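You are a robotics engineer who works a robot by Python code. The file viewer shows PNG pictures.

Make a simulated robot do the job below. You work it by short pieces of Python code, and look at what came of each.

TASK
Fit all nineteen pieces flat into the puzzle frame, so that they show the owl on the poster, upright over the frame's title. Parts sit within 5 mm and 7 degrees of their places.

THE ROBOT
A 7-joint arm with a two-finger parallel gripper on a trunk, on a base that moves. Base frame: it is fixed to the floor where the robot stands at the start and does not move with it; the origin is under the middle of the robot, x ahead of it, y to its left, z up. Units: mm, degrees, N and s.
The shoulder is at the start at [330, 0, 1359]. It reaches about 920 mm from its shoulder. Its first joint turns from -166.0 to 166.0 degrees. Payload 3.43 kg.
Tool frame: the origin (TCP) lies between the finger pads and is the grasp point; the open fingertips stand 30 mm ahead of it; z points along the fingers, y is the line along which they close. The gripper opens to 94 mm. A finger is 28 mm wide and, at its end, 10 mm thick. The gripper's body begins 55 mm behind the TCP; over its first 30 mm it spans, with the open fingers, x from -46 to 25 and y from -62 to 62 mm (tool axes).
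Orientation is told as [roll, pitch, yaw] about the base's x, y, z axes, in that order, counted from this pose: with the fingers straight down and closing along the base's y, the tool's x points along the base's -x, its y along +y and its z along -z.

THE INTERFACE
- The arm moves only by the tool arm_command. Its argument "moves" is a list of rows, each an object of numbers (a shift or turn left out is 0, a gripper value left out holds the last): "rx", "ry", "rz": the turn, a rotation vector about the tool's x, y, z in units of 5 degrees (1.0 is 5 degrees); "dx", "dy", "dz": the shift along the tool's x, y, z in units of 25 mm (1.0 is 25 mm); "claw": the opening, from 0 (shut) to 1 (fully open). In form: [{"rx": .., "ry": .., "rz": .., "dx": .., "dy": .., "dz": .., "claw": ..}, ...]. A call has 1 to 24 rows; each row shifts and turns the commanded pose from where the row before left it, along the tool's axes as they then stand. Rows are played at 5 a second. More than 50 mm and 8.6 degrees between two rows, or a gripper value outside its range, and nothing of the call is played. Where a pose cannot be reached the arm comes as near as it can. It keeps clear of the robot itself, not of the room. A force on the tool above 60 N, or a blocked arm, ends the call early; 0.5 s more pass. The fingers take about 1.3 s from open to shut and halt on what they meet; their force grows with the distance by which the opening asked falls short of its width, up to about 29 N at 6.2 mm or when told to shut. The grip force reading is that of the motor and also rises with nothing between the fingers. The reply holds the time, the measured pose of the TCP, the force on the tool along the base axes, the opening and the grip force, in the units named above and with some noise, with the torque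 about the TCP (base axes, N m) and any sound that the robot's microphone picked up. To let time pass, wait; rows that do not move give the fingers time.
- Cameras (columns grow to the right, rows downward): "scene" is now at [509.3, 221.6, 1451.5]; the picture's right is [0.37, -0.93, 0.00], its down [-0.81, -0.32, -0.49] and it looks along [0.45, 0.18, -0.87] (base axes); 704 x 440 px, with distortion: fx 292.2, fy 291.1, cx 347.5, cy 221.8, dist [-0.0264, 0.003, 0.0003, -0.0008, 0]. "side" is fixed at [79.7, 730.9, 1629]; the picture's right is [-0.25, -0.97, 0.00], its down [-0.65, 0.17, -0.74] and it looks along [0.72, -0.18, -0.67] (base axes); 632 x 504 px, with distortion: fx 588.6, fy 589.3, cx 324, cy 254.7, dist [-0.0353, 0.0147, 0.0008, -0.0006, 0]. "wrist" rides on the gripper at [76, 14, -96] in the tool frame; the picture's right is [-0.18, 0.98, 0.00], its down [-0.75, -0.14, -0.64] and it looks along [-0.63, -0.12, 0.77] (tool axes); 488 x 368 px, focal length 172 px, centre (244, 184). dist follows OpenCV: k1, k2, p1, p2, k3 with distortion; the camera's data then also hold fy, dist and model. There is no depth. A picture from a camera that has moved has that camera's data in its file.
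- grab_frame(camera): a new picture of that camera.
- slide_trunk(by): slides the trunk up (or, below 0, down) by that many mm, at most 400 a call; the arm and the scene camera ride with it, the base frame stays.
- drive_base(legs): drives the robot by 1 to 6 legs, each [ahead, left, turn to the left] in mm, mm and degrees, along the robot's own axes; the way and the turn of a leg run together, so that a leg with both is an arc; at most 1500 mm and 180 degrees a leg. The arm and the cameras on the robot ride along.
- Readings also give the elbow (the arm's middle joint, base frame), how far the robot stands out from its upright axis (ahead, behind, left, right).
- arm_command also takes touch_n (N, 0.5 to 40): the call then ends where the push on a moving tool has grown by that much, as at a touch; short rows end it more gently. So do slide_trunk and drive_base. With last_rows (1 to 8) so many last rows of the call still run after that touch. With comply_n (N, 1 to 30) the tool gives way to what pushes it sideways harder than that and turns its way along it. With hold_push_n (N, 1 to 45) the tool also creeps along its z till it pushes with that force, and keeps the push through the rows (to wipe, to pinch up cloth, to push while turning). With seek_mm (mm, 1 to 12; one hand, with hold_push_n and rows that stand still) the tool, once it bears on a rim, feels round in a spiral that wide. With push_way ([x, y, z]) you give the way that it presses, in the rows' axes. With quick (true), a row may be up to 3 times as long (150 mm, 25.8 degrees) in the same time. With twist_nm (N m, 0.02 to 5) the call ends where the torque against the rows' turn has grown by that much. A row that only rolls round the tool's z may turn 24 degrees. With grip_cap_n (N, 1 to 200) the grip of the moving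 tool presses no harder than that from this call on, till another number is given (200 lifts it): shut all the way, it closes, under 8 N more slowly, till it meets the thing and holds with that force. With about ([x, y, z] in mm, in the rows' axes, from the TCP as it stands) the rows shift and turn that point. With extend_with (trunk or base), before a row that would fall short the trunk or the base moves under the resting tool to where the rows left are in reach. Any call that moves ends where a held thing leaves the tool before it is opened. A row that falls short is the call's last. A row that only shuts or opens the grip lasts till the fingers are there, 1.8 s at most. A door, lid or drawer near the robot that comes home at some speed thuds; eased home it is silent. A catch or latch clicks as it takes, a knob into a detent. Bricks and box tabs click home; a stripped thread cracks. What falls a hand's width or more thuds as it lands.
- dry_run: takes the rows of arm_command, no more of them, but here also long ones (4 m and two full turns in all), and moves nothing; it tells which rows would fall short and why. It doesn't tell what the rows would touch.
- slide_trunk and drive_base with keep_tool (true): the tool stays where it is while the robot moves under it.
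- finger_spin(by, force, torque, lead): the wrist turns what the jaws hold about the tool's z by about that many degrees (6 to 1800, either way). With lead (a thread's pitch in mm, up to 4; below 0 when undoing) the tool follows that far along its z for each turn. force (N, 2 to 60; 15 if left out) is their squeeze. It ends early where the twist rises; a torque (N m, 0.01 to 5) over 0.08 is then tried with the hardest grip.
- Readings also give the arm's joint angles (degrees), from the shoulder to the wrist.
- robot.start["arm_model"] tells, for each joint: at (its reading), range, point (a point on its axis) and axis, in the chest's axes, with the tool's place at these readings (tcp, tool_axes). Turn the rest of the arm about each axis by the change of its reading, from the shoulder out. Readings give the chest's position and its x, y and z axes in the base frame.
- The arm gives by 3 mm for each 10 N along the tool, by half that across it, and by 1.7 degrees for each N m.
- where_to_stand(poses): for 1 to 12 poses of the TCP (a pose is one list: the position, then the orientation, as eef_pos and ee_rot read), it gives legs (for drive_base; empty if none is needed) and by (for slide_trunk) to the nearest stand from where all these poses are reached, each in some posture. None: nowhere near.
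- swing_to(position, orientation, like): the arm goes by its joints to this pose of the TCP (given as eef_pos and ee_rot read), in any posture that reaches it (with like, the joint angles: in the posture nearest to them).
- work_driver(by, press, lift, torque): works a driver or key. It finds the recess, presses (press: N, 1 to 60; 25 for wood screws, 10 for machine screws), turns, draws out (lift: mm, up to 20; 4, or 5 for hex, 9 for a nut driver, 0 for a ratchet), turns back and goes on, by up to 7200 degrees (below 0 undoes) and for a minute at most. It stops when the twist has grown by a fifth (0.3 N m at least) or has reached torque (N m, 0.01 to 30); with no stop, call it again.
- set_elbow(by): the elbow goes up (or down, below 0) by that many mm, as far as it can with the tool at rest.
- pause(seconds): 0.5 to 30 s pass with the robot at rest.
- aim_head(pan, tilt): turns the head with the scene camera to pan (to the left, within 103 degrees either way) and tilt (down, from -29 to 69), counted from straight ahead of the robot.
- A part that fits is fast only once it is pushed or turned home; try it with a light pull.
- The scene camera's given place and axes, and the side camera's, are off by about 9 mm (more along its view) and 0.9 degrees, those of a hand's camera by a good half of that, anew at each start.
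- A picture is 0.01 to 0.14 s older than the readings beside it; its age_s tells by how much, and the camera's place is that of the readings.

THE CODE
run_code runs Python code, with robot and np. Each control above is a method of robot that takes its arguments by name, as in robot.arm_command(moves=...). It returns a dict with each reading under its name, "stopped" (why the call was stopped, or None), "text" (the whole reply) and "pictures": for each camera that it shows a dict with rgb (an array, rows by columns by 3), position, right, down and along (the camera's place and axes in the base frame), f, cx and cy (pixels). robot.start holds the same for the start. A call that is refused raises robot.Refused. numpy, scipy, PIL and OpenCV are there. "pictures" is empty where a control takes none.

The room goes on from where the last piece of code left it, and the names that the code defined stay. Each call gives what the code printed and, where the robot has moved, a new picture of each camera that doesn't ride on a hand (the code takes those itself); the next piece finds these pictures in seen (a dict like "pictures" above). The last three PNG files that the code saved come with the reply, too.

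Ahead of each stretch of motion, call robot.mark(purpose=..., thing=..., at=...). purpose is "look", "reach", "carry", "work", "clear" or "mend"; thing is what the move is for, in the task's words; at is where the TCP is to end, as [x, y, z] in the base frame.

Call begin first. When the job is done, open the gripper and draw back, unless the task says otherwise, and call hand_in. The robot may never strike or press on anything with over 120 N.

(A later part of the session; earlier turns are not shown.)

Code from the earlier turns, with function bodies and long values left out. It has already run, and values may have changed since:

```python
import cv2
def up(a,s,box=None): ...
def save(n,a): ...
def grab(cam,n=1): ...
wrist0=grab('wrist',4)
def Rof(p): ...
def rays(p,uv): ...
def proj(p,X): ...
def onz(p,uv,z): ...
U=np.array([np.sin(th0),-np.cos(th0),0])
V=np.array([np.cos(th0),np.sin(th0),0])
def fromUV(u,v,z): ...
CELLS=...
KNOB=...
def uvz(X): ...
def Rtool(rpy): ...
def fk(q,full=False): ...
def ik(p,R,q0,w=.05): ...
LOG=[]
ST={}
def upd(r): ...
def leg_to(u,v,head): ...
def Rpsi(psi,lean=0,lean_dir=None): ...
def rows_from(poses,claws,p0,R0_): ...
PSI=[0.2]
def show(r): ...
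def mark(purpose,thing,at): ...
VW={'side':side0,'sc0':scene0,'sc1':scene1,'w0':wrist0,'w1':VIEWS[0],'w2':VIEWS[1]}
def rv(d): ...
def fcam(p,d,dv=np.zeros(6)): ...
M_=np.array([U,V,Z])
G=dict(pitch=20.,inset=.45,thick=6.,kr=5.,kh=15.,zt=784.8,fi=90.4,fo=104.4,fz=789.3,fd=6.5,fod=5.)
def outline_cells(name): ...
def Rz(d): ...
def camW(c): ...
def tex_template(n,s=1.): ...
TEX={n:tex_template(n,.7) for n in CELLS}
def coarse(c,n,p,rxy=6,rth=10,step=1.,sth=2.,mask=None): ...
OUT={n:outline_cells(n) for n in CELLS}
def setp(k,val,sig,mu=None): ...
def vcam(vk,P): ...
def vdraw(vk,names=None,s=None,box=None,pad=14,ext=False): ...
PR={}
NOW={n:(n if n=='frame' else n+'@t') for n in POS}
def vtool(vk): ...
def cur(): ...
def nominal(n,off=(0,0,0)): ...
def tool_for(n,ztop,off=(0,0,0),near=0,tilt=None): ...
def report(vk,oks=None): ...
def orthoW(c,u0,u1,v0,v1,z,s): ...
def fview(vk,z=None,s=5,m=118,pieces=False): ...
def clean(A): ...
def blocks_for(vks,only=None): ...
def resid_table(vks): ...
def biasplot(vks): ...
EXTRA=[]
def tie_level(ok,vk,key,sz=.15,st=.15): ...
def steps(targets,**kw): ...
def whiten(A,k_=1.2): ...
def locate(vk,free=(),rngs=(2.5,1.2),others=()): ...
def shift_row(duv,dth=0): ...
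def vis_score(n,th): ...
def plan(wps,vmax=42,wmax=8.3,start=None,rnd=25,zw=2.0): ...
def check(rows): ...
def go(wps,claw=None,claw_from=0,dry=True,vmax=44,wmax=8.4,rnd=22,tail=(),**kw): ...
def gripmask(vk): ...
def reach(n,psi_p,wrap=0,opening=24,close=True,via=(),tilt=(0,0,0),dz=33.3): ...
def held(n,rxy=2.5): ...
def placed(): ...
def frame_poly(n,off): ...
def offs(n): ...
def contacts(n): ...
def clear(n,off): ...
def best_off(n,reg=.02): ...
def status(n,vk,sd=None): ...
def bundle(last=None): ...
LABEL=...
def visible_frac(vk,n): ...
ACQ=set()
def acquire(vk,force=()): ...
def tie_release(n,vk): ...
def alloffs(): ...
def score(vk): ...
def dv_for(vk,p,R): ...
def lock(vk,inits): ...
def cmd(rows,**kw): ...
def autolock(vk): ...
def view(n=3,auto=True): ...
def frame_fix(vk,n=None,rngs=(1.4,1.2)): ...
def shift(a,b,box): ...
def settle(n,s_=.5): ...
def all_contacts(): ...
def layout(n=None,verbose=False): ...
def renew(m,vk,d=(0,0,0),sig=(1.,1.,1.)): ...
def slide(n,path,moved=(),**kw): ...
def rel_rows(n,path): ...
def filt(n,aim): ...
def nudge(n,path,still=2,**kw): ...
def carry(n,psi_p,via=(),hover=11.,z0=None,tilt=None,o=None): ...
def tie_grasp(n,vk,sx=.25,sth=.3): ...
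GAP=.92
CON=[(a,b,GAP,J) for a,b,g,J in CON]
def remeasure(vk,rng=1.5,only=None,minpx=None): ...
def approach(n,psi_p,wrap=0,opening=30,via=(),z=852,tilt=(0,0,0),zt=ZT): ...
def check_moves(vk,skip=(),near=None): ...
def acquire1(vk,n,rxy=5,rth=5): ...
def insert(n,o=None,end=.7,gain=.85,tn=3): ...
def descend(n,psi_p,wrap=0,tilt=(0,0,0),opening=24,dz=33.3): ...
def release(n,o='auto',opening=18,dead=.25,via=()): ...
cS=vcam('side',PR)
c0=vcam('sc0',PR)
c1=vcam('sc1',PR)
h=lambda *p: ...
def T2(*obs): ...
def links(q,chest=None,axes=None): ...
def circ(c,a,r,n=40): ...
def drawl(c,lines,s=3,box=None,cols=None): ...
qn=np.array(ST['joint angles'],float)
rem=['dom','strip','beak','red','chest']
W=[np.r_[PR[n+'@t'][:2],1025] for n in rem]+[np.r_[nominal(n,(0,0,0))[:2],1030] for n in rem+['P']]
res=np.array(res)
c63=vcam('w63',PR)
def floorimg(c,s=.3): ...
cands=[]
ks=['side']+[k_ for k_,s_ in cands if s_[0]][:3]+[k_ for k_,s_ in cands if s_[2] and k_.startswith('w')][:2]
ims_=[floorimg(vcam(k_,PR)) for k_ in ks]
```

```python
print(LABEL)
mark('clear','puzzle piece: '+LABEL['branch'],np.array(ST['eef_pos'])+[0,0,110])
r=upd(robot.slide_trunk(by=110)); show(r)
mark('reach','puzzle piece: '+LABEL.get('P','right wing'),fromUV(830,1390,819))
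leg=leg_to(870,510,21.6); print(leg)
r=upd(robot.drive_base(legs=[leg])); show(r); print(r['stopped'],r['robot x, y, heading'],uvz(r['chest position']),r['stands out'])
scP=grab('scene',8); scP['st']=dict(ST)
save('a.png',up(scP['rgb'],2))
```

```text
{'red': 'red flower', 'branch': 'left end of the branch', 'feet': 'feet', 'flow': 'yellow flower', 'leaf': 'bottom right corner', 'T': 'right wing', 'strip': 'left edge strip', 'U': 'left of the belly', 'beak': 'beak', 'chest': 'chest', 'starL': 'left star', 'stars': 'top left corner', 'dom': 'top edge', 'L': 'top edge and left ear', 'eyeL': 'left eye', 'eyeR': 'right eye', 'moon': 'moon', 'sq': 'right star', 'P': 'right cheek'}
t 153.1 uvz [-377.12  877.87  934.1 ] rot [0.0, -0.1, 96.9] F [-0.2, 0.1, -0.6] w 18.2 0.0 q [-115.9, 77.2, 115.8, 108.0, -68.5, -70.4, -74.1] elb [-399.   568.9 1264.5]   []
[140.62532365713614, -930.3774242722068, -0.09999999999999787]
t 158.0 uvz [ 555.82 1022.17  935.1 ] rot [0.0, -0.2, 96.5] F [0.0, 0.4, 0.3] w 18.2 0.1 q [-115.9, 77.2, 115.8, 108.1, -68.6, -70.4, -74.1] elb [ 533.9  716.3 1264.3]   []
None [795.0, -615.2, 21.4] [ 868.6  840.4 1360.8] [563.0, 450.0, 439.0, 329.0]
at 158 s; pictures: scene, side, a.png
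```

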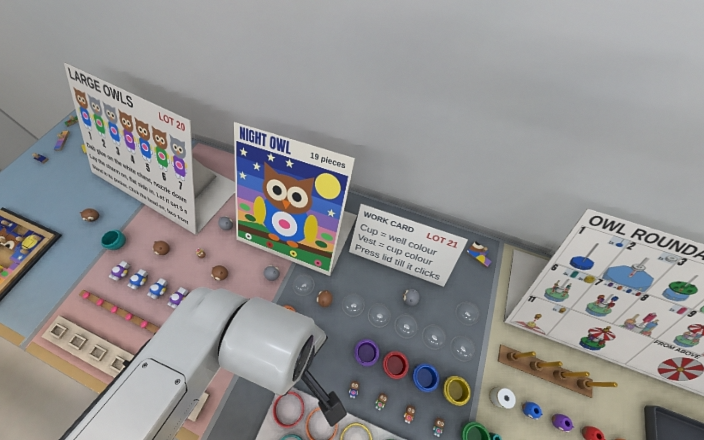

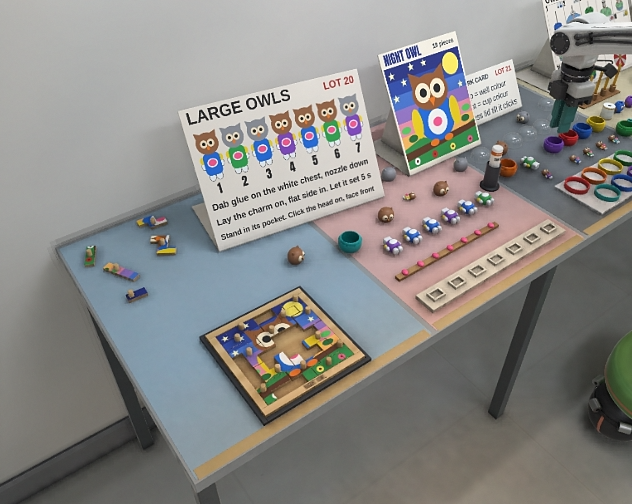

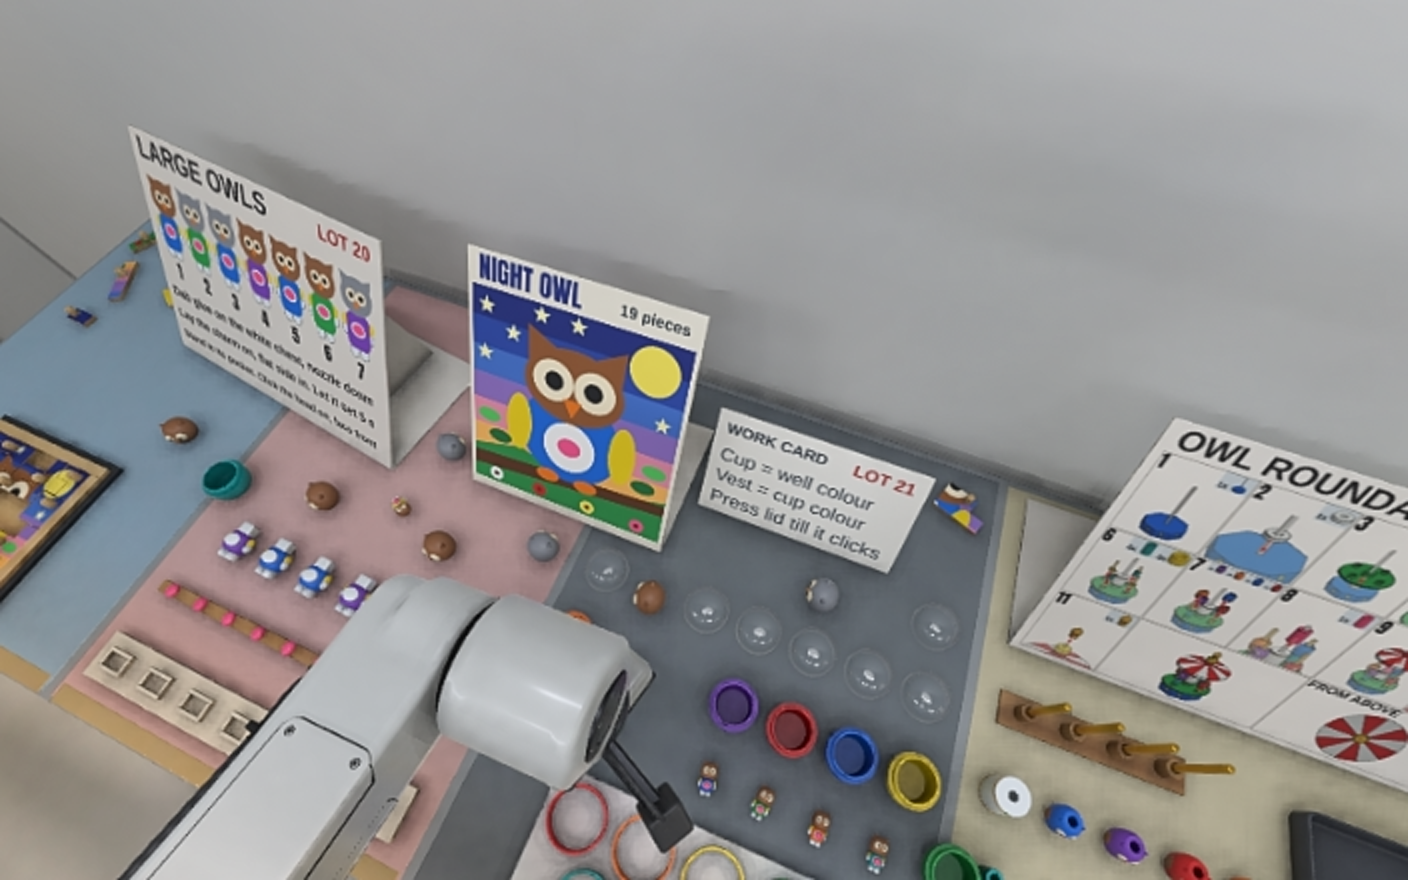

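```python
scP=grab('scene',24); scP['st']=dict(ST)
cP=camW(fcam(scP,PR['scene'])); print(cP['position'])
print('poster TL',T2((c0,(920,55)),(cS,(756,109)),(cP,(469,245))),'TR',T2((c0,(1117,58)),(cS,(911,62)),(cP,(709,317))))
print('big card TR',T2((c0,(856,67)),(cS,(714,138)),(cP,(381,241))))
print('work card TR',T2((c0,(1229,160)),(cS,(1026,119)),(cP,(935,477))),'BR',T2((cS,(1044,214)),(cP,(888,573))))
print('tall TL',T2((c0,(1394,52)),(cP,(1174,418))),'BL',T2((cS,(1120,192)),(cP,(1010,646))))
im=orthoW(cP,740,960,1290,1490,786,5)
save('a.png',im); save('b.png',up(scP['rgb'],16,(455,228,505,278)))
def pxs(n):
    Pk,col=TEX[n]; return Pk,col
print(CELLS['P'],KNOB['P'],TEX['P'][0].shape,OUT['P'])
```

```text
[ 642.75 1018.97 1455.38]
poster TL (array([ 260., 1361., 1043.]), [array([0.4, 0.1]), array([0.1, 0.7]), array([-0.3, -1.1])]) TR (array([ 519., 1360., 1043.]), [array([0.4, 0.6]), array([-0.1,  0.1]), array([-0.2, -0.9])])
big card TR (array([ 173., 1332., 1041.]), [array([0.2, 0.1]), array([-0.1,  0.1]), array([-0.2, -0.2])])
work card TR (array([ 777., 1354.,  905.]), [array([0.6, 0.3]), array([-0.9, -0.4]), array([-0.2,  0.6])]) BR (array([ 779., 1285.,  781.]), [array([-0.1, -0. ]), array([0. , 0.1])])
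tall TL (array([ 924., 1403., 1040.]), [array([0., 0.]), array([-0. , -0.1])]) BL (array([ 922., 1253.,  787.]), [array([0.8, 0.3]), array([-0.3, -1.2])])
[(3, 5), (3, 6), (4, 5), (4, 6), (4, 7)] (4, 6) (791, 2) (array([[-1.5, -0.5],
       [ 1.5, -0.5],
       [ 1.5,  0.5],
       [ 0.5,  0.5],
       [ 0.5,  1.5],
       [-1.5,  1.5]]), array([[ 1.,  1.],
       [-1.,  1.],
       [-1., -1.],
       [-1., -1.],
       [-1., -1.],
       [ 1., -1.]]))
at 158 s; pictures: a.png, b.png
```

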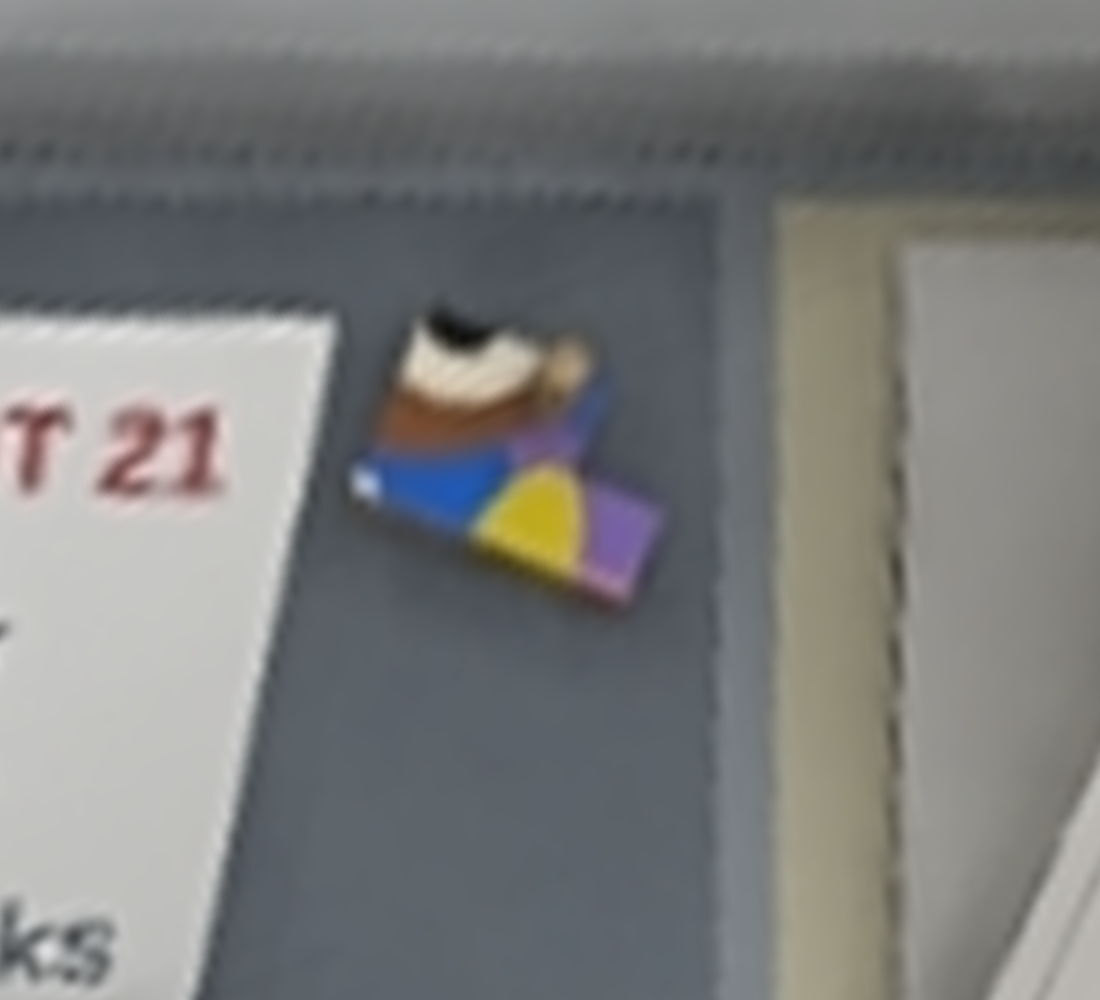

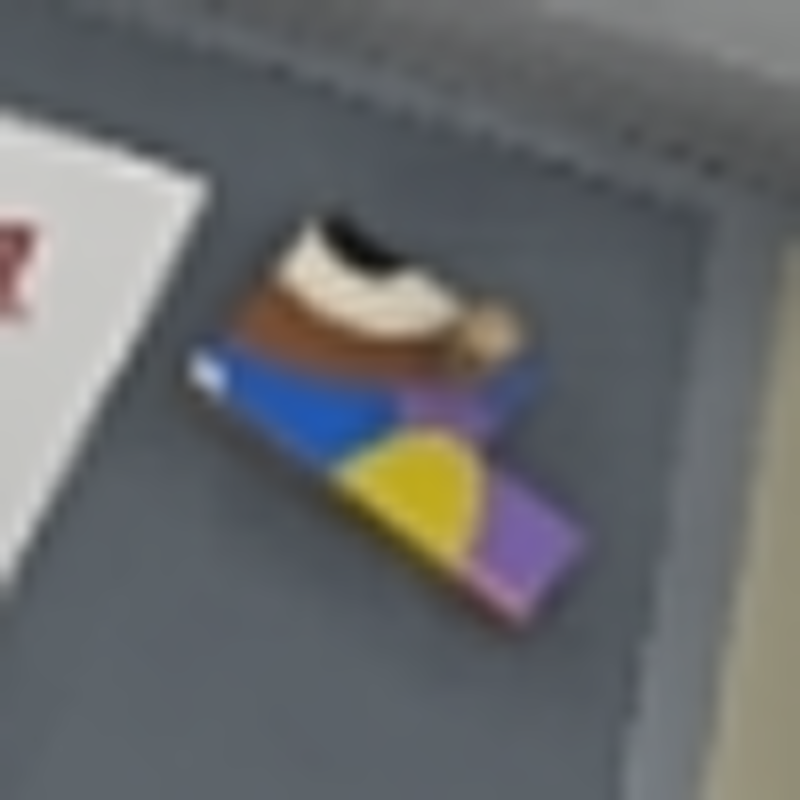

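```python
import linecache,re
KNOB['P']=(3,6); OUT['P']=outline_cells('P'); TEX['P']=tex_template('P',.7)
CON[:]=[(a,b,GAP,J) for a,b,g,J in all_contacts()]
e,pP=coarse(cP,'P',np.array([849,1409,G['zt'],-23.]),rxy=6,rth=8,step=.5,sth=1); print(e,pP)
def outl(n,p,z=None):
    O=OUT[n][0]*20+OUT[n][1]*.46; X=np.c_[O,np.zeros(len(O))]@Rz(p[3]).T+p[:3]; return np.vstack([X,X[:1]])
save('a.png',drawl(cP,[outl('P',pP),circ(pP[:3],np.array([0,0,1.]),5),circ(pP[:3]+[0,0,14],np.array([0,0,1.]),5)],16,(455,228,505,278)))
# rough shapes: hand (tool frame) and obstacles (uvz)
def boxpts(x0,x1,y0,y1,z0,z1,d=8):
    g=[np.linspace(a,b,max(2,int(abs(b-a)/d)+2)) for a,b in((x0,x1),(y0,y1),(z0,z1))]; return np.stack(np.meshgrid(*g),-1).reshape(-1,3)
def handpts(op=30):
    return dict(fingers=np.vstack([boxpts(-14,14,-op/2-12,op/2+12,-20,30),boxpts(-16,16,-op/2-24,op/2+24,-55,-20)]),body=boxpts(-46,25,-62,62,-85,-55),upper=boxpts(-46,36,-62,62,-135,-85),cam=np.vstack([boxpts(56,100,-8,36,-122,-76),boxpts(25,76,0,24,-135,-100)]))
def quad(a,b,c,d,n=40):
    s=np.linspace(0,1,n)[:,None,None]; t=np.linspace(0,1,n)[None,:,None]; a,b,c,d=map(np.array,(a,b,c,d)); return ((a*(1-s)+b*s)*(1-t)+(d*(1-s)+c*s)*t).reshape(-1,3)
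from scipy.spatial import cKDTree
OBS=dict(work=np.vstack([quad((570,1290,778),(780,1284,778),(779,1355,908),(568,1360,908)),quad((570,1290,782),(780,1284,782),(781,1390,782),(570,1395,782))]),
 tall=np.vstack([quad((921,1248,778),(1300,1245,778),(1300,1400,1042),(923,1403,1042),70),quad((920,1248,782),(1000,1248,782),(1000,1442,782),(920,1442,782))]),
 poster=quad((260,1215,778),(519,1213,778),(519,1360,1045),(260,1361,1045),50),
 big=np.vstack([quad((-266,1236,778),(153,1184,778),(173,1332,1045),(-242,1386,1045),80),quad((-266,1236,782),(-150,1222,782),(-125,1405,782),(-241,1420,782))]))
OBT={k:cKDTree(v) for k,v in OBS.items()}; WALL=1476.
def room(p,Rm,q=None,op=30,chest=None):
    out={}; parts={k:v@(M_@Rm).T+M_@p for k,v in handpts(op).items()}
    if q is not None:
        Lk,_,_=links(q,chest); w6,a6=Lk[5]; e4=Lk[3][0]; a5=Lk[4][1]
        parts['wrist']=np.vstack([circ(w6+a6*d,a6,42) for d in np.linspace(-97,38,15)]+[circ(w6+Lk[6][1]*d,Lk[6][1],42) for d in(20,45,70)])
        parts['fore']=np.vstack([circ(w6-a5*d-a6*60*max(0,1-d/260),a5,48,20) for d in np.linspace(20,330,20)])
    for k,X in parts.items():
        for o,Tr in OBT.items():
            d=Tr.query(X)[0].min()
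            if d<out.get(o,(70,))[0]: out[o]=(round(d),k)
        d=WALL-X[:,1].max()
        if d<out.get('wall',(70,))[0]: out['wall']=(round(d),k)
    return out
def ikw(p,Rm,q0=None,chest=None):
    Ac=np.array(ST['chest axes'],float).T; ch=np.array(ST['chest position'] if chest is None else chest,float)
    return ik(Ac.T@(p-ch),Ac.T@Rm,np.array(ST['joint angles'],float) if q0 is None else q0)
qg=np.array([-78,74,104,50,-81,-70,0.])
for psi in(-20,-10,0,10):
  for lean in(0,8):
    tilt=lean*U if False else np.r_[np.array(U)[:2],0]*lean
    Rm=rv(tilt)@Rpsi(psi); tg_=fromUV(pP[0],pP[1],G['zt']+3.3)-Rm[:,2]*30
    q,res=ikw(tg_,Rm,qg); print(psi,lean,uvz(tg_),np.round(q),round(res,1),room(tg_,Rm,q))
```

```text
25.5948216798097 [ 849.5  1409.    786.07  -23.  ]
-20 0 [ 849.5 1409.   819.4] [-30.  63. 102.  41. -79. -62.   3.] 0.1 {'work': (10, 'cam'), 'tall': (26, 'upper'), 'wall': (-1, 'wrist')}
-20 8 [ 849.5 1404.8  819.1] [-36.  63. 104.  53. -71. -56.  -6.] 0.0 {'work': (13, 'cam'), 'tall': (19, 'upper'), 'wall': (15, 'body')}
-10 0 [ 849.5 1409.   819.4] [-30.  62. 101.  41. -79. -62.  -7.] 0.0 {'work': (23, 'cam'), 'tall': (21, 'upper'), 'wall': (-1, 'wrist')}
-10 8 [ 849.5 1404.8  819.1] [-36.  62. 103.  53. -70. -57. -16.] 0.0 {'work': (13, 'upper'), 'tall': (17, 'upper'), 'wall': (20, 'wrist')}
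0 0 [ 849.5 1409.   819.4] [-30.  62. 101.  41. -79. -63. -17.] 0.0 {'work': (20, 'upper'), 'tall': (22, 'upper'), 'wall': (-1, 'wrist')}
0 8 [ 849.5 1404.8  819.1] [-37.  62. 102.  53. -69. -57. -25.] 0.0 {'work': (9, 'upper'), 'tall': (11, 'upper'), 'wall': (20, 'wrist')}
10 0 [ 849.5 1409.   819.4] [-30.  62. 101.  41. -78. -63. -27.] 0.0 {'work': (18, 'upper'), 'tall': (29, 'upper'), 'wall': (-1, 'wrist')}
10 8 [ 849.5 1404.8  819.1] [-37.  61. 101.  53. -68. -57. -35.] 0.0 {'work': (14, 'upper'), 'tall': (13, 'upper'), 'wall': (21, 'wrist')}
at 158 s; pictures: a.png
```

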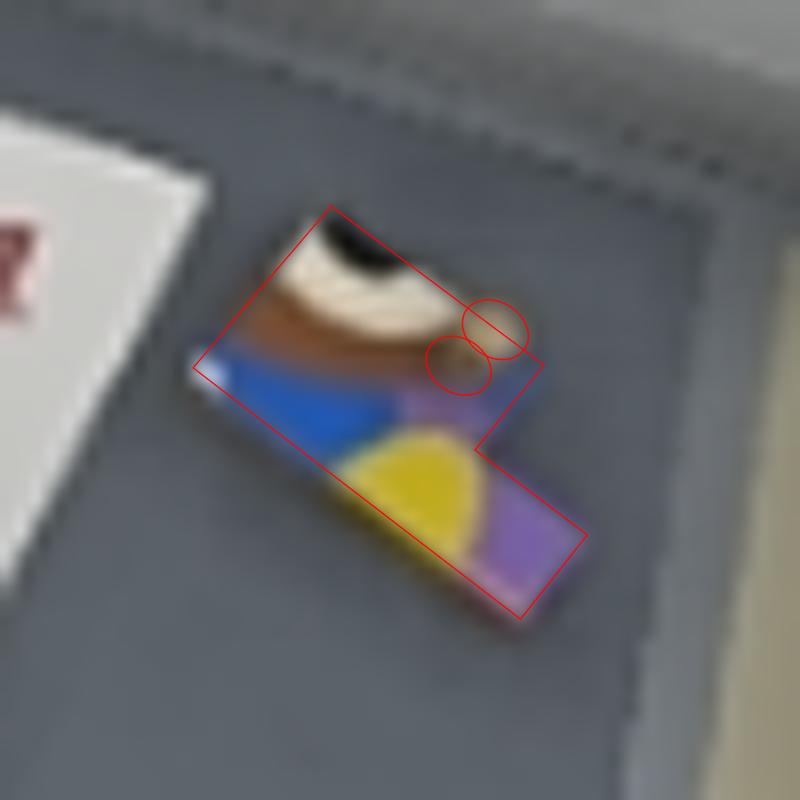

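```python
sdP=grab('side',24); cD=dict(cS); cD['rgb']=sdP['rgb']
def boost(a):
    a=a.astype(np.float32); lo_,hi_=np.percentile(a,2),np.percentile(a,98); return np.clip((a-lo_)/(hi_-lo_)*255,0,255).astype(np.uint8)
save('a.png',np.hstack([boost(up(cS['rgb'],12,(40,225,80,265))),boost(up(c1['rgb'],12,(328,98,368,138))),boost(up(c0['rgb'],12,(188,70,228,110)))]))
p_,Rm=np.array(ST['eef_pos'],float),Rtool(ST['ee_rot'])
def boxl(x0,x1,y0,y1,z0,z1):
    r_=[np.array([(x0,y0,z),(x1,y0,z),(x1,y1,z),(x0,y1,z),(x0,y0,z)],float) for z in(z0,z1)]+[np.array([(x,y,z0),(x,y,z1)],float) for x in(x0,x1) for y in(y0,y1)]
    return [v@(M_@Rm).T+M_@p_ for v in r_]
lines=boxl(-46,25,-62,62,-85,-55)+boxl(-46,25,-62,62,-135,-85)
save('b.png',drawl(cD,lines,10,(535,15,632,140)))
# outline of the body's face toward the wrist camera
cw=vcam('w63',PR); tp_,Rt_=vtool('w63')
for px in[(280,455),(700,402),(752,490),(235,535),(745,500),(885,720),(140,720),(200,610),(800,555)]:
    d=rays(cw,[h(*px)])[0]; dT=(M_@Rt_).T@d; oT_=(M_@Rt_).T@(cw['position']-M_@tp_)
    print(px,[np.round(oT_+dT*(x_-oT_[0])/dT[0]).tolist() for x_ in(15,25,35)])
```

```text
(280, 455) [[15.0, -55.0, -47.0], [25.0, -44.0, -56.0], [35.0, -34.0, -65.0]]
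(700, 402) [[15.0, 52.0, -48.0], [25.0, 46.0, -56.0], [35.0, 40.0, -65.0]]
(752, 490) [[15.0, 51.0, -70.0], [25.0, 45.0, -75.0], [35.0, 40.0, -80.0]]
(235, 535) [[15.0, -55.0, -69.0], [25.0, -45.0, -74.0], [35.0, -34.0, -79.0]]
(745, 500) [[15.0, 49.0, -72.0], [25.0, 43.0, -77.0], [35.0, 38.0, -81.0]]
(885, 720) [[15.0, 49.0, -99.0], [25.0, 44.0, -100.0], [35.0, 38.0, -101.0]]
(140, 720) [[15.0, -54.0, -97.0], [25.0, -43.0, -98.0], [35.0, -33.0, -99.0]]
(200, 610) [[15.0, -54.0, -83.0], [25.0, -43.0, -86.0], [35.0, -33.0, -89.0]]
(800, 555) [[15.0, 52.0, -81.0], [25.0, 46.0, -85.0], [35.0, 40.0, -88.0]]
at 158 s; pictures: a.png, b.png
```

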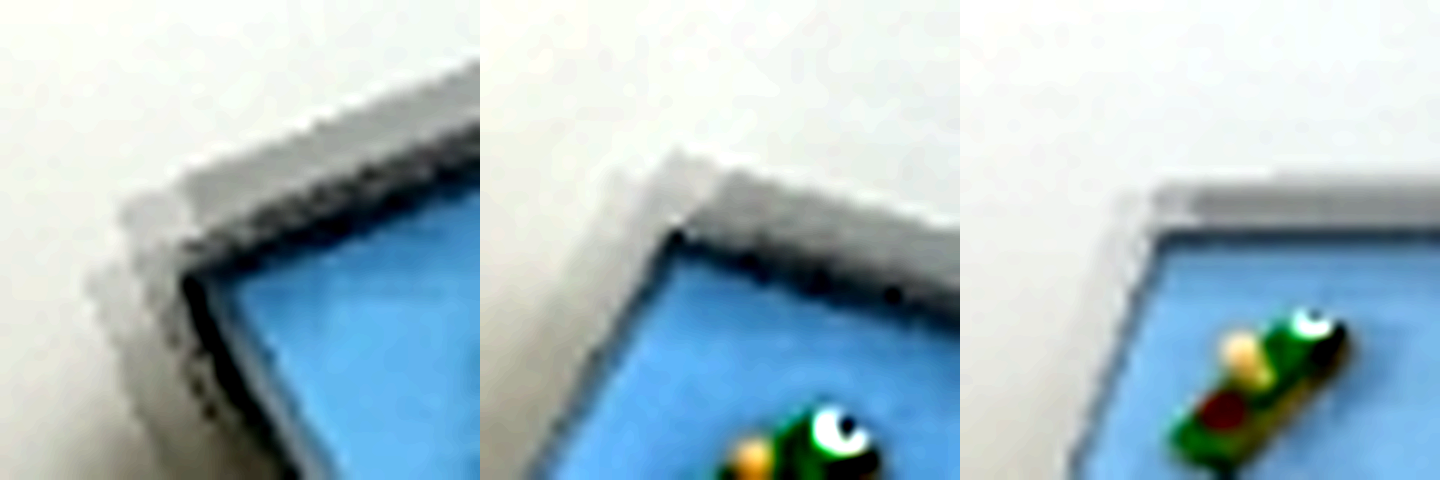

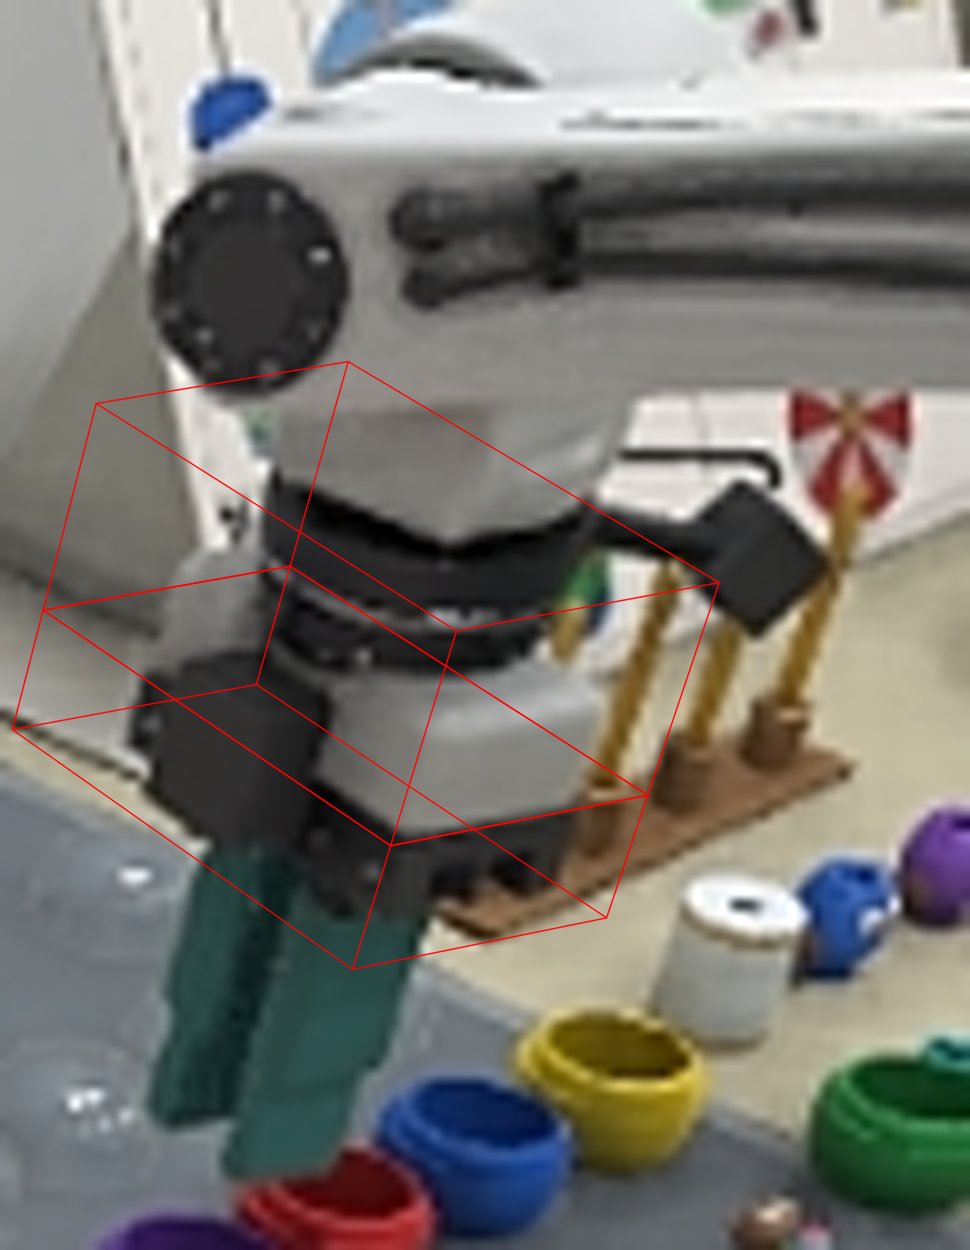

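```python
def handpts(op=30):
    return dict(fingers=np.vstack([boxpts(-14,14,-op/2-12,op/2+12,-20,30),boxpts(-16,16,-op/2-18,op/2+18,-55,-20)]),body=np.vstack([boxpts(-25,25,-46,46,-110,-55),boxpts(-46,-25,-30,30,-95,-55)]),upper=boxpts(-38,38,-38,38,-150,-110),cam=np.vstack([boxpts(58,104,-4,34,-126,-80),boxpts(25,76,0,24,-140,-105)]))
def room(p,Rm,q=None,op=30,chest=None,lim=70):
    out={}; parts={k:v@(M_@Rm).T+M_@p for k,v in handpts(op).items()}
    if q is not None:
        Lk,_,_=links(q,chest); w6,a6=Lk[5]; e4=Lk[3][0]; a5=Lk[4][1]
        parts['wrist']=np.vstack([circ(w6+a6*d,a6,42 if d>-45 else 36) for d in np.linspace(-97,38,15)]+[circ(w6+Lk[6][1]*d,Lk[6][1],45) for d in(20,45,70)])
        parts['fore']=np.vstack([circ(w6-a5*d-a6*60*max(0,1-d/260),a5,48,20) for d in np.linspace(20,330,20)])
    for k,X in parts.items():
        for o,Tr in OBT.items():
            d=Tr.query(X)[0].min()
            if d<out.get(o,(lim,))[0]: out[o]=(round(d),k)
        d=WALL-X[:,1].max()
        if d<out.get('wall',(lim,))[0]: out['wall']=(round(d),k)
    return out
def pathcheck(wps,op=30,n=5,chest=None,q0=None):
    q=np.array(ST['joint angles'],float) if q0 is None else q0
    for a,b in zip(wps[:-1],wps[1:]):
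        ta=np.array(a[2] if len(a)>2 else(0,0,0),float); tb=np.array(b[2] if len(b)>2 else(0,0,0),float)
        for s in np.linspace(0,1,n+1)[1:]:
            p=a[0]*(1-s)+b[0]*s; Rm=rv(ta*(1-s)+tb*s)@Rpsi(a[1]*(1-s)+b[1]*s); q,res=ikw(p,Rm,q,chest)
            print(np.round(uvz(p)),round(a[1]*(1-s)+b[1]*s),np.round(q).astype(int),round(res,1),room(p,Rm,q,op,chest))
    return q
U3=np.r_[np.array(U)[:2],0]; V3=np.r_[np.array(V)[:2],0]
setp('P@t',np.array([849.5,1409,-23.]),np.array([4,4,4.])); NOW['P']='P@t'
print(PR['dom@t'].shape, NOW, PSI, ST['ee_rot'])
PSI[0]=ST['ee_rot'][2]-21.6
tiltP=U3*6; RP=rv(tiltP)@Rpsi(-3); tgP=fromUV(849.5,1409,G['zt']+4.3)-RP[:,2]*30
wpsP=[(fromUV(835,1215,915),-3,tiltP),(fromUV(845,1375,880),-3,tiltP),(tgP-RP[:,2]*(850-tgP[2]),-3,tiltP)]
q=pathcheck([(np.array(ST['eef_pos'],float),PSI[0])]+wpsP+[(tgP,-3,tiltP)])
```

```text
(3,) {'red': 'red@t', 'chest': 'chest@t', 'beak': 'beak@t', 'strip': 'strip@t', 'dom': 'dom@t', 'eyeR': 'eyeR@f', 'T': 'T@f', 'feet': 'feet@f', 'eyeL': 'eyeL@f2', 'moon': 'moon@f', 'leaf': 'leaf@f', 'stars': 'stars@f4', 'flow': 'flow@f', 'branch': 'branch@f', 'U': 'U@f5', 'starL': 'starL@f', 'sq': 'sq@f', 'L': 'L@f', 'frame': 'frame', 'P': 'P@t'} [np.float64(74.49418076785292)] [0.0, -0.2, 96.5]
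[ 612. 1061.  931.] 59 [-108   76  117  112  -65  -71  -71] 0.0 {}
[ 668. 1099.  927.] 44 [-99  74 117 115 -62 -71 -67] 0.0 {}
[ 723. 1138.  923.] 28 [-89  72 117 115 -60 -72 -63] 0.0 {}
[ 779. 1176.  919.] 13 [-77  71 115 112 -59 -72 -57] 0.0 {}
[ 835. 1215.  915.] -3 [-65  70 113 108 -59 -72 -49] 0.0 {}
[ 837. 1247.  908.] -3 [-61  70 111 101 -60 -71 -46] 0.0 {'tall': (69, 'fingers')}
[ 839. 1279.  901.] -3 [-57  69 109  94 -62 -70 -42] 0.0 {'work': (47, 'fingers'), 'tall': (56, 'fingers')}
[ 841. 1311.  894.] -3 [-53  68 107  87 -64 -68 -39] 0.0 {'work': (36, 'fingers'), 'tall': (39, 'body')}
[ 843. 1343.  887.] -3 [-49  67 105  79 -66 -67 -34] 0.0 {'work': (32, 'fingers'), 'tall': (32, 'body'), 'wall': (67, 'wrist')}
[ 845. 1375.  880.] -3 [-44  66 102  70 -68 -66 -30] 0.0 {'work': (32, 'body'), 'tall': (31, 'body'), 'wall': (40, 'wrist')}
[ 846. 1381.  874.] -3 [-43  66 102  67 -68 -65 -29] 0.0 {'work': (27, 'body'), 'tall': (31, 'body'), 'wall': (36, 'wrist')}
[ 847. 1386.  868.] -3 [-42  65 102  65 -68 -65 -27] 0.0 {'work': (24, 'body'), 'tall': (30, 'body'), 'wall': (31, 'wrist')}
[ 848. 1392.  862.] -3 [-41  65 101  63 -68 -64 -26] 0.0 {'work': (24, 'body'), 'tall': (30, 'wrist'), 'wall': (27, 'wrist')}
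[ 849. 1397.  856.] -3 [-40  64 101  60 -69 -63 -25] 0.0 {'work': (26, 'body'), 'tall': (25, 'wrist'), 'wall': (23, 'wrist')}
[ 850. 1403.  850.] -3 [-38  64 100  57 -69 -63 -23] 0.0 {'work': (30, 'body'), 'tall': (22, 'wrist'), 'wall': (19, 'wrist')}
[ 850. 1403.  844.] -3 [-38  63 100  56 -69 -62 -23] 0.0 {'work': (30, 'body'), 'tall': (21, 'wrist'), 'wall': (20, 'wrist')}
[ 850. 1404.  838.] -3 [-37  63 100  55 -69 -62 -22] 0.0 {'work': (30, 'body'), 'tall': (21, 'wrist'), 'wall': (20, 'wrist')}
[ 850. 1405.  832.] -3 [-37  62 100  53 -69 -61 -22] 0.0 {'work': (30, 'body'), 'tall': (22, 'wrist'), 'wall': (20, 'wrist')}
[ 850. 1405.  826.] -3 [-36  61 100  52 -69 -60 -21] 0.0 {'work': (30, 'body'), 'tall': (22, 'wrist'), 'wall': (20, 'wrist')}
[ 850. 1406.  820.] -3 [-36  61  99  51 -69 -60 -20] 0.0 {'work': (30, 'body'), 'tall': (23, 'wrist'), 'wall': (21, 'wrist')}
at 158 s; pictures: none, as the robot has not moved
```

```python
mark('reach','puzzle piece: '+LABEL['P'],tgP)
r=go(wpsP,claw=26/94,vmax=38,rnd=30)
vk=view(8,False); VW[vk]['skip']=[o for o in NOW.values() if o!='P@t']
print(room(np.array(ST['eef_pos'],float),Rtool(ST['ee_rot']),np.array(ST['joint angles'])))
acquire1(vk,'P',rxy=6,rth=5)
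save('a.png',vdraw(vk,['P'])); save('b.png',up(VW[vk]['rgb'],2))
```

```text
17 rows t 161.8 uvz [ 849.24 1402.78  850.1 ] rot [0.4, -5.8, 18.6] F [0.0, -0.1, 0.4] w 26.1 0.0 q [-38.3, 63.5, 99.7, 57.5, -68.6, -63.2, -23.5] elb [ 695.2 1124.3 1189.9]   []
{'work': (30, 'body'), 'tall': (21, 'wrist'), 'wall': (19, 'wrist')}
acquired P 44.38064167933421 [ 849.88 1408.93  -23.  ] {'P@t': array([0.82, 0.84, 0.23]), 'dv:w67': array([0.8 , 0.8 , 0.48, 0.13, 0.13, 0.13])} 35
w67 P@t 0:n11 +0.10±0.11 w3 | 0b:n10 -0.07±0.17 w3 | 1:n4 +0.02±0.10 w-0 | 2:n4 +0.03±0.16 w-4 | 3:n2 -0.03±0.15 w0 | 4:n2 -0.09±0.19 w-4 | 5:n2 +0.12±0.09 w-2
at 162 s; pictures: scene, side, a.png, b.png
```

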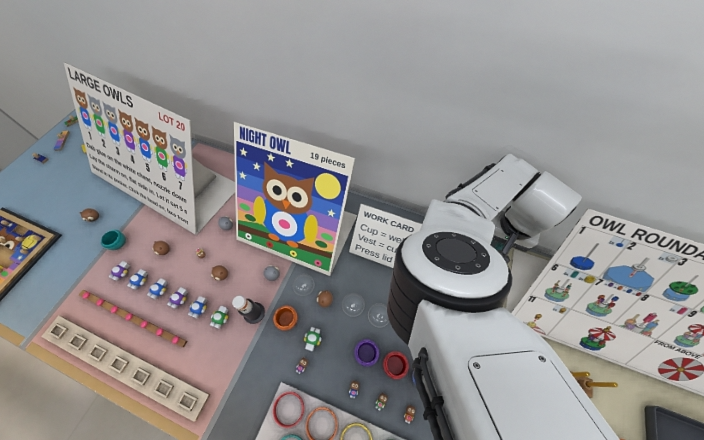

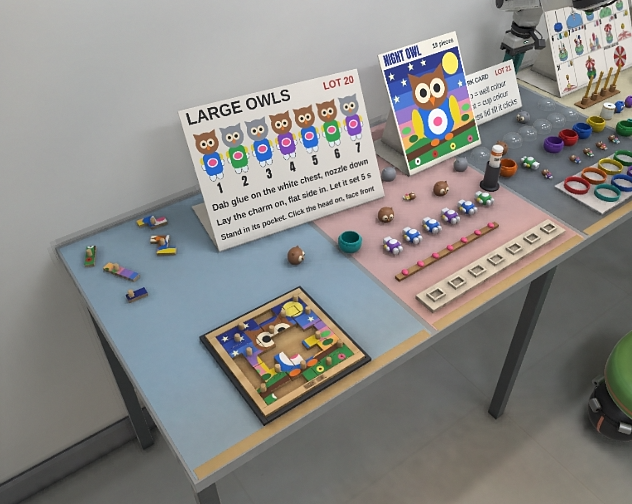

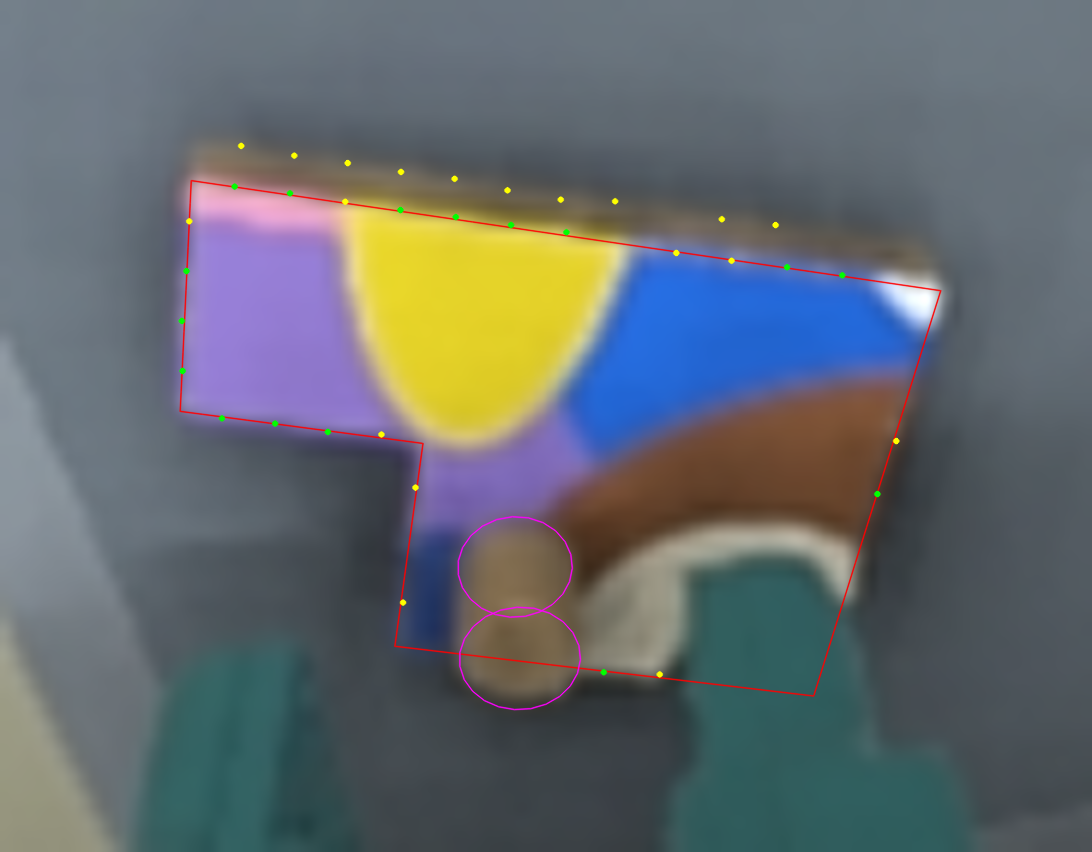

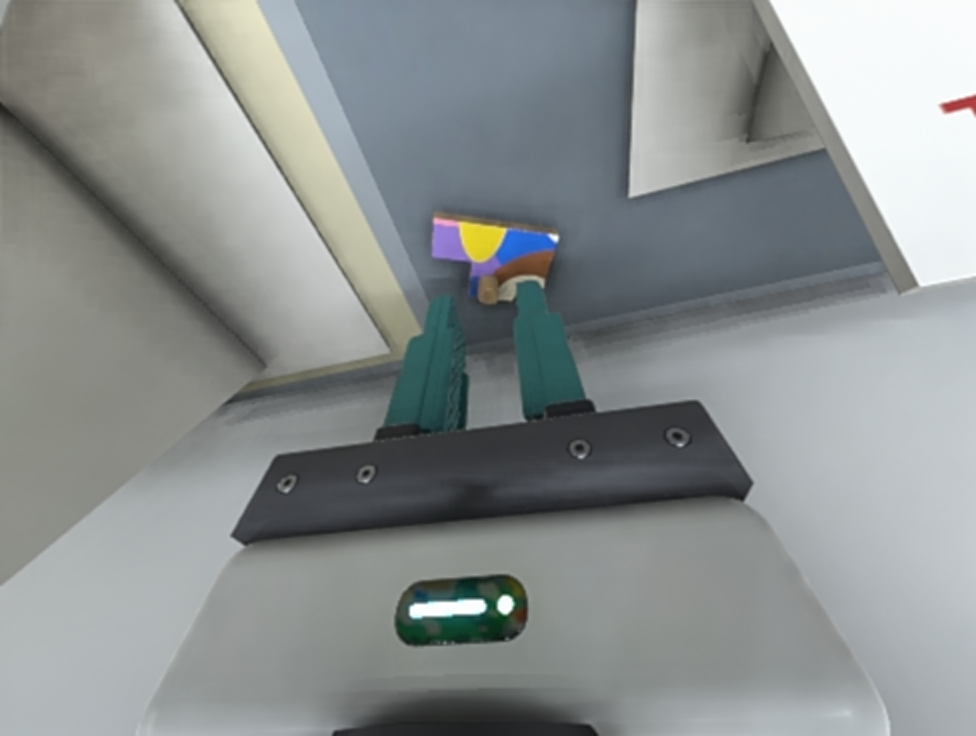

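```python
r=descend('P',20,tilt=tiltP,opening=26,dz=34.1)
vk=held('P')
print([ (e[2]) for e in EXTRA if len(e)>2 and vk in e[2]])
save('a.png',vdraw(vk,['P']))
```

```text
6 rows t 163.7 uvz [ 850.08 1404.92  819.7 ] rot [0.1, -6.1, 18.6] F [0.2, 0.7, 2.0] w 8.8 29.3 q [-36.2, 60.5, 98.5, 51.5, -68.0, -60.1, -20.2] elb [ 712.2 1119.4 1170.8]   []
lock w68 [0, 0, 0] w68 expected [ -0.43   0.36  33.56 -19.9   -6.09  -0.1 ] coarse [  1.04  -1.33  33.7  -21.78] 
in hand [  0.01  -0.21  33.51 -20.36  -6.08  -0.08] sd [0.2  0.12 0.41 0.22 0.24 0.24] dv [-0.   -0.   -0.3  -0.01  0.   -0.  ]
w68 P@h 0:n13 -0.03±0.16 w4 | 1:n4 +0.05±0.18 w-1 | 2:n4 +0.04±0.09 w-5 | 5:n5 +0.07±0.14 w-3
[('w68', 'P@h', 'tie')]
at 164 s; pictures: scene, side, a.png
```

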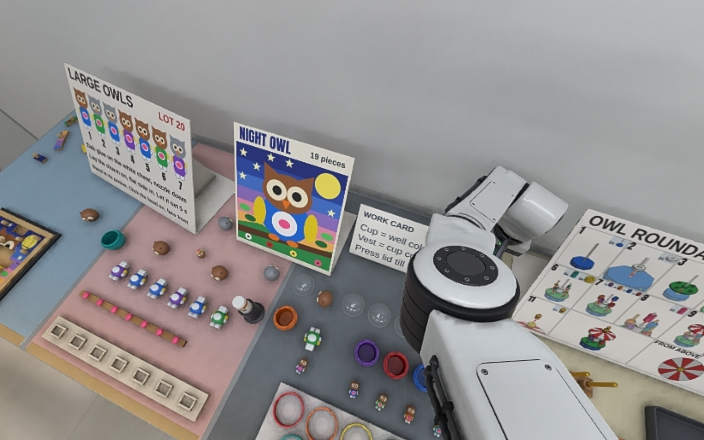

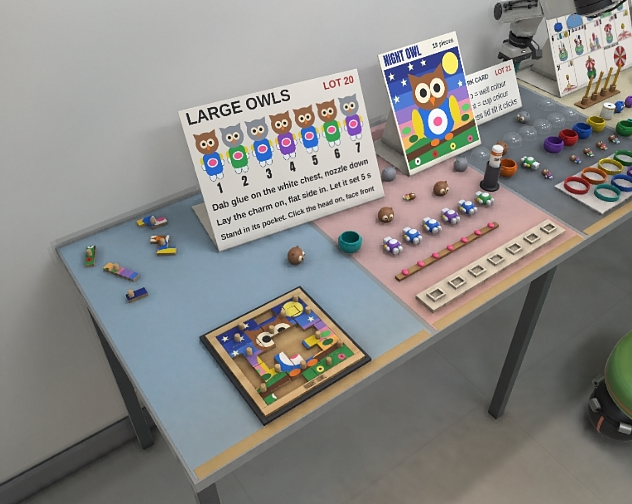

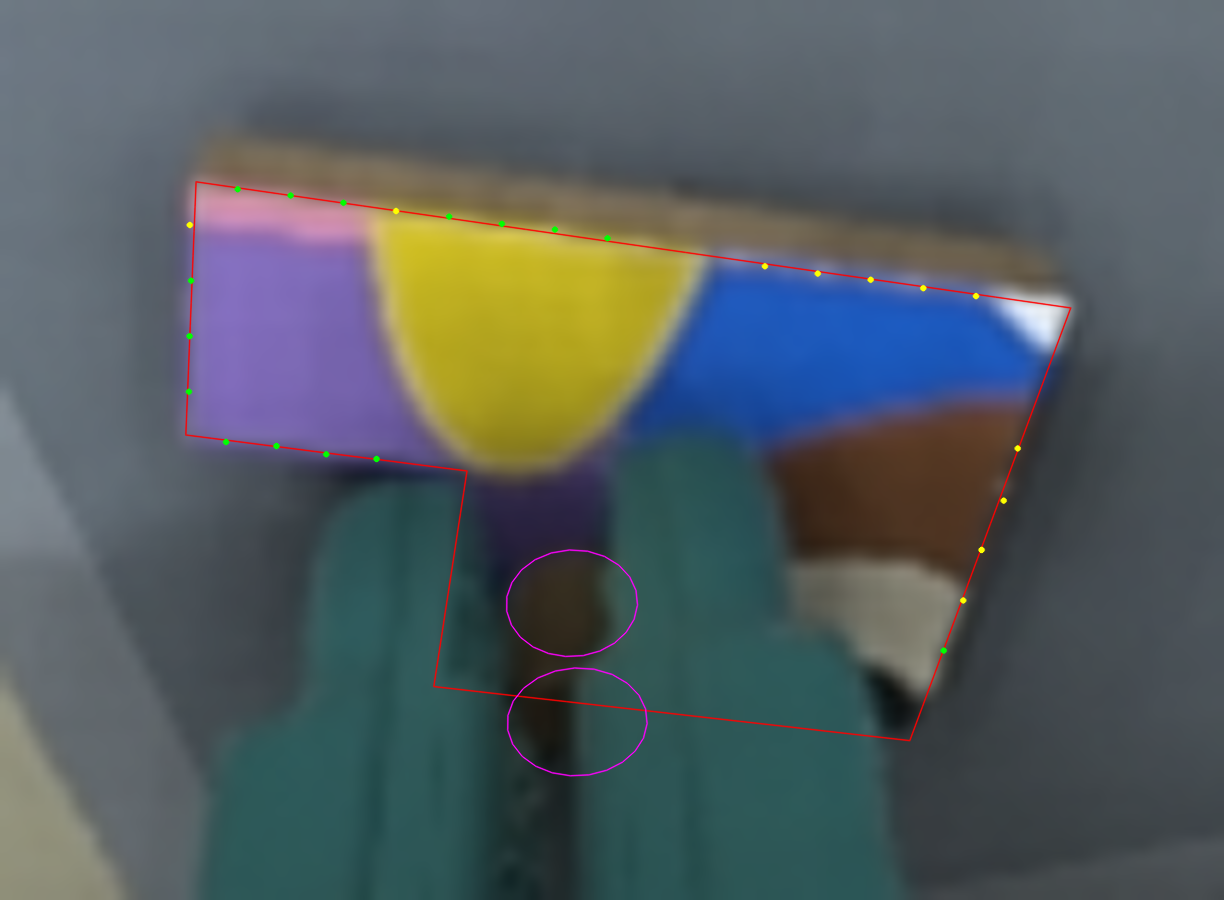

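```python
shN=uvz(ST['chest position']); shL=np.array([-335,840,shN[2]]); print(shN)
def rel(u,v,z): return fromUV(u-shL[0]+shN[0],v-shL[1]+shN[1],z)
def dry(seq):
    p0,R0_=cur(); poses=[]; last=(p0,PSI[0],tiltP)
    for w in seq:
        w=(w[0],w[1],np.array(w[2] if len(w)>2 else(0,0,0),float)); k=int(abs(w[1]-last[1])//100)+1
        for s in np.linspace(0,1,k+1)[1:]: poses.append((last[0]*(1-s)+w[0]*s,rv(last[2]*(1-s)+w[2]*s)@Rpsi(last[1]*(1-s)+w[1]*s)))
        last=w
    r=robot.dry_run(moves=rows_from(poses,[None]*len(poses),p0,R0_)); return r
PSI[0]=-3.
plan=dict(dom=0,strip=125,beak=-90,red=45,chest=-180)
start=[(fromUV(843,1230,920),-3,tiltP),(rel(-257.6,958.8,900),20,tiltP),(rel(-257.6,958.8,825),20,tiltP)]
r=dry(start); print(r['text'][:600])
for n,pp in plan.items():
    u,v,th=PR[n+'@t']; pg=(pp+th+180)%360-180; f=nominal(n)
    r=dry(start[:2]+[(rel(u,v,870),pg),(rel(u,v,819),pg),(rel(u,v,870),pg),(rel(f[0],f[1],870),pp),(rel(f[0],f[1],825),pp)]); print(n,round(pg),r['text'][:500])
```

```text
[ 868.1  840.4 1360.4]
every row is in reach
dom -3 every row is in reach
strip -26 every row is in reach
beak -33 every row is in reach
red -67 every row is in reach
chest -4 every row is in reach
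at 164 s; pictures: scene, side
```

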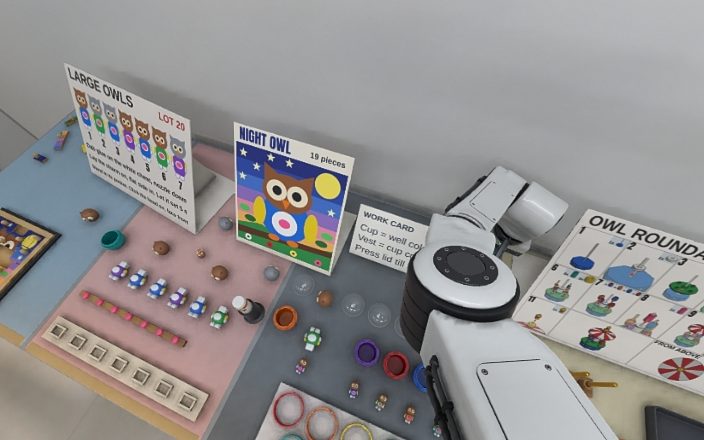

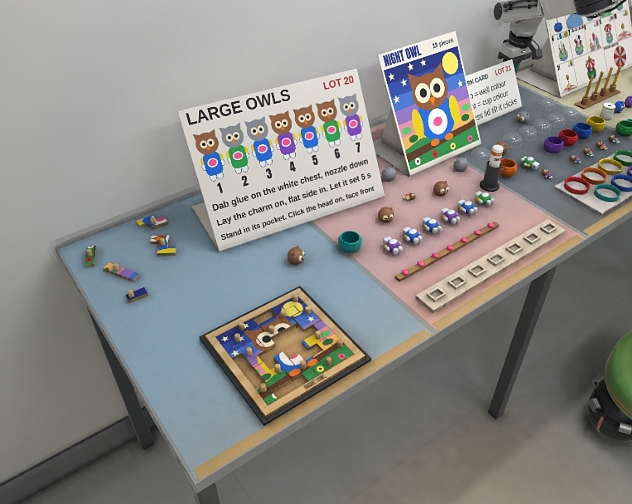

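```python
tgF=tool_for('P',G['zf'],(0,0,0),20,True); print(uvz(tgF[0]),tgF[1:])
mark('carry','puzzle piece: '+LABEL['P'],tgF[0]); p0,Rc=cur(); a_=uvz(tgF[0])
wps=[(p0-Rc[:,2]*30,-3,tiltP),(fromUV(846,1375,882),-3,tiltP),(fromUV(840,1225,910),-3,tiltP),(rel(a_[0],a_[1],895),tgF[1],tgF[2])]
r=go(wps,vmax=38,rnd=25)
print(r['gripper_width'],r['stands out'])
```

```text
[-256.5  955.4  824.5] (np.float64(20.30357243417084), array([ 4.12, -4.47,  0.  ]))
Traceback (most recent call last):
  File "code92", line 5, in <module>
    r=go(wps,vmax=38,rnd=25)
TypeError: 'dict' object is not callable
at 164 s; pictures: none, as the robot has not moved
```

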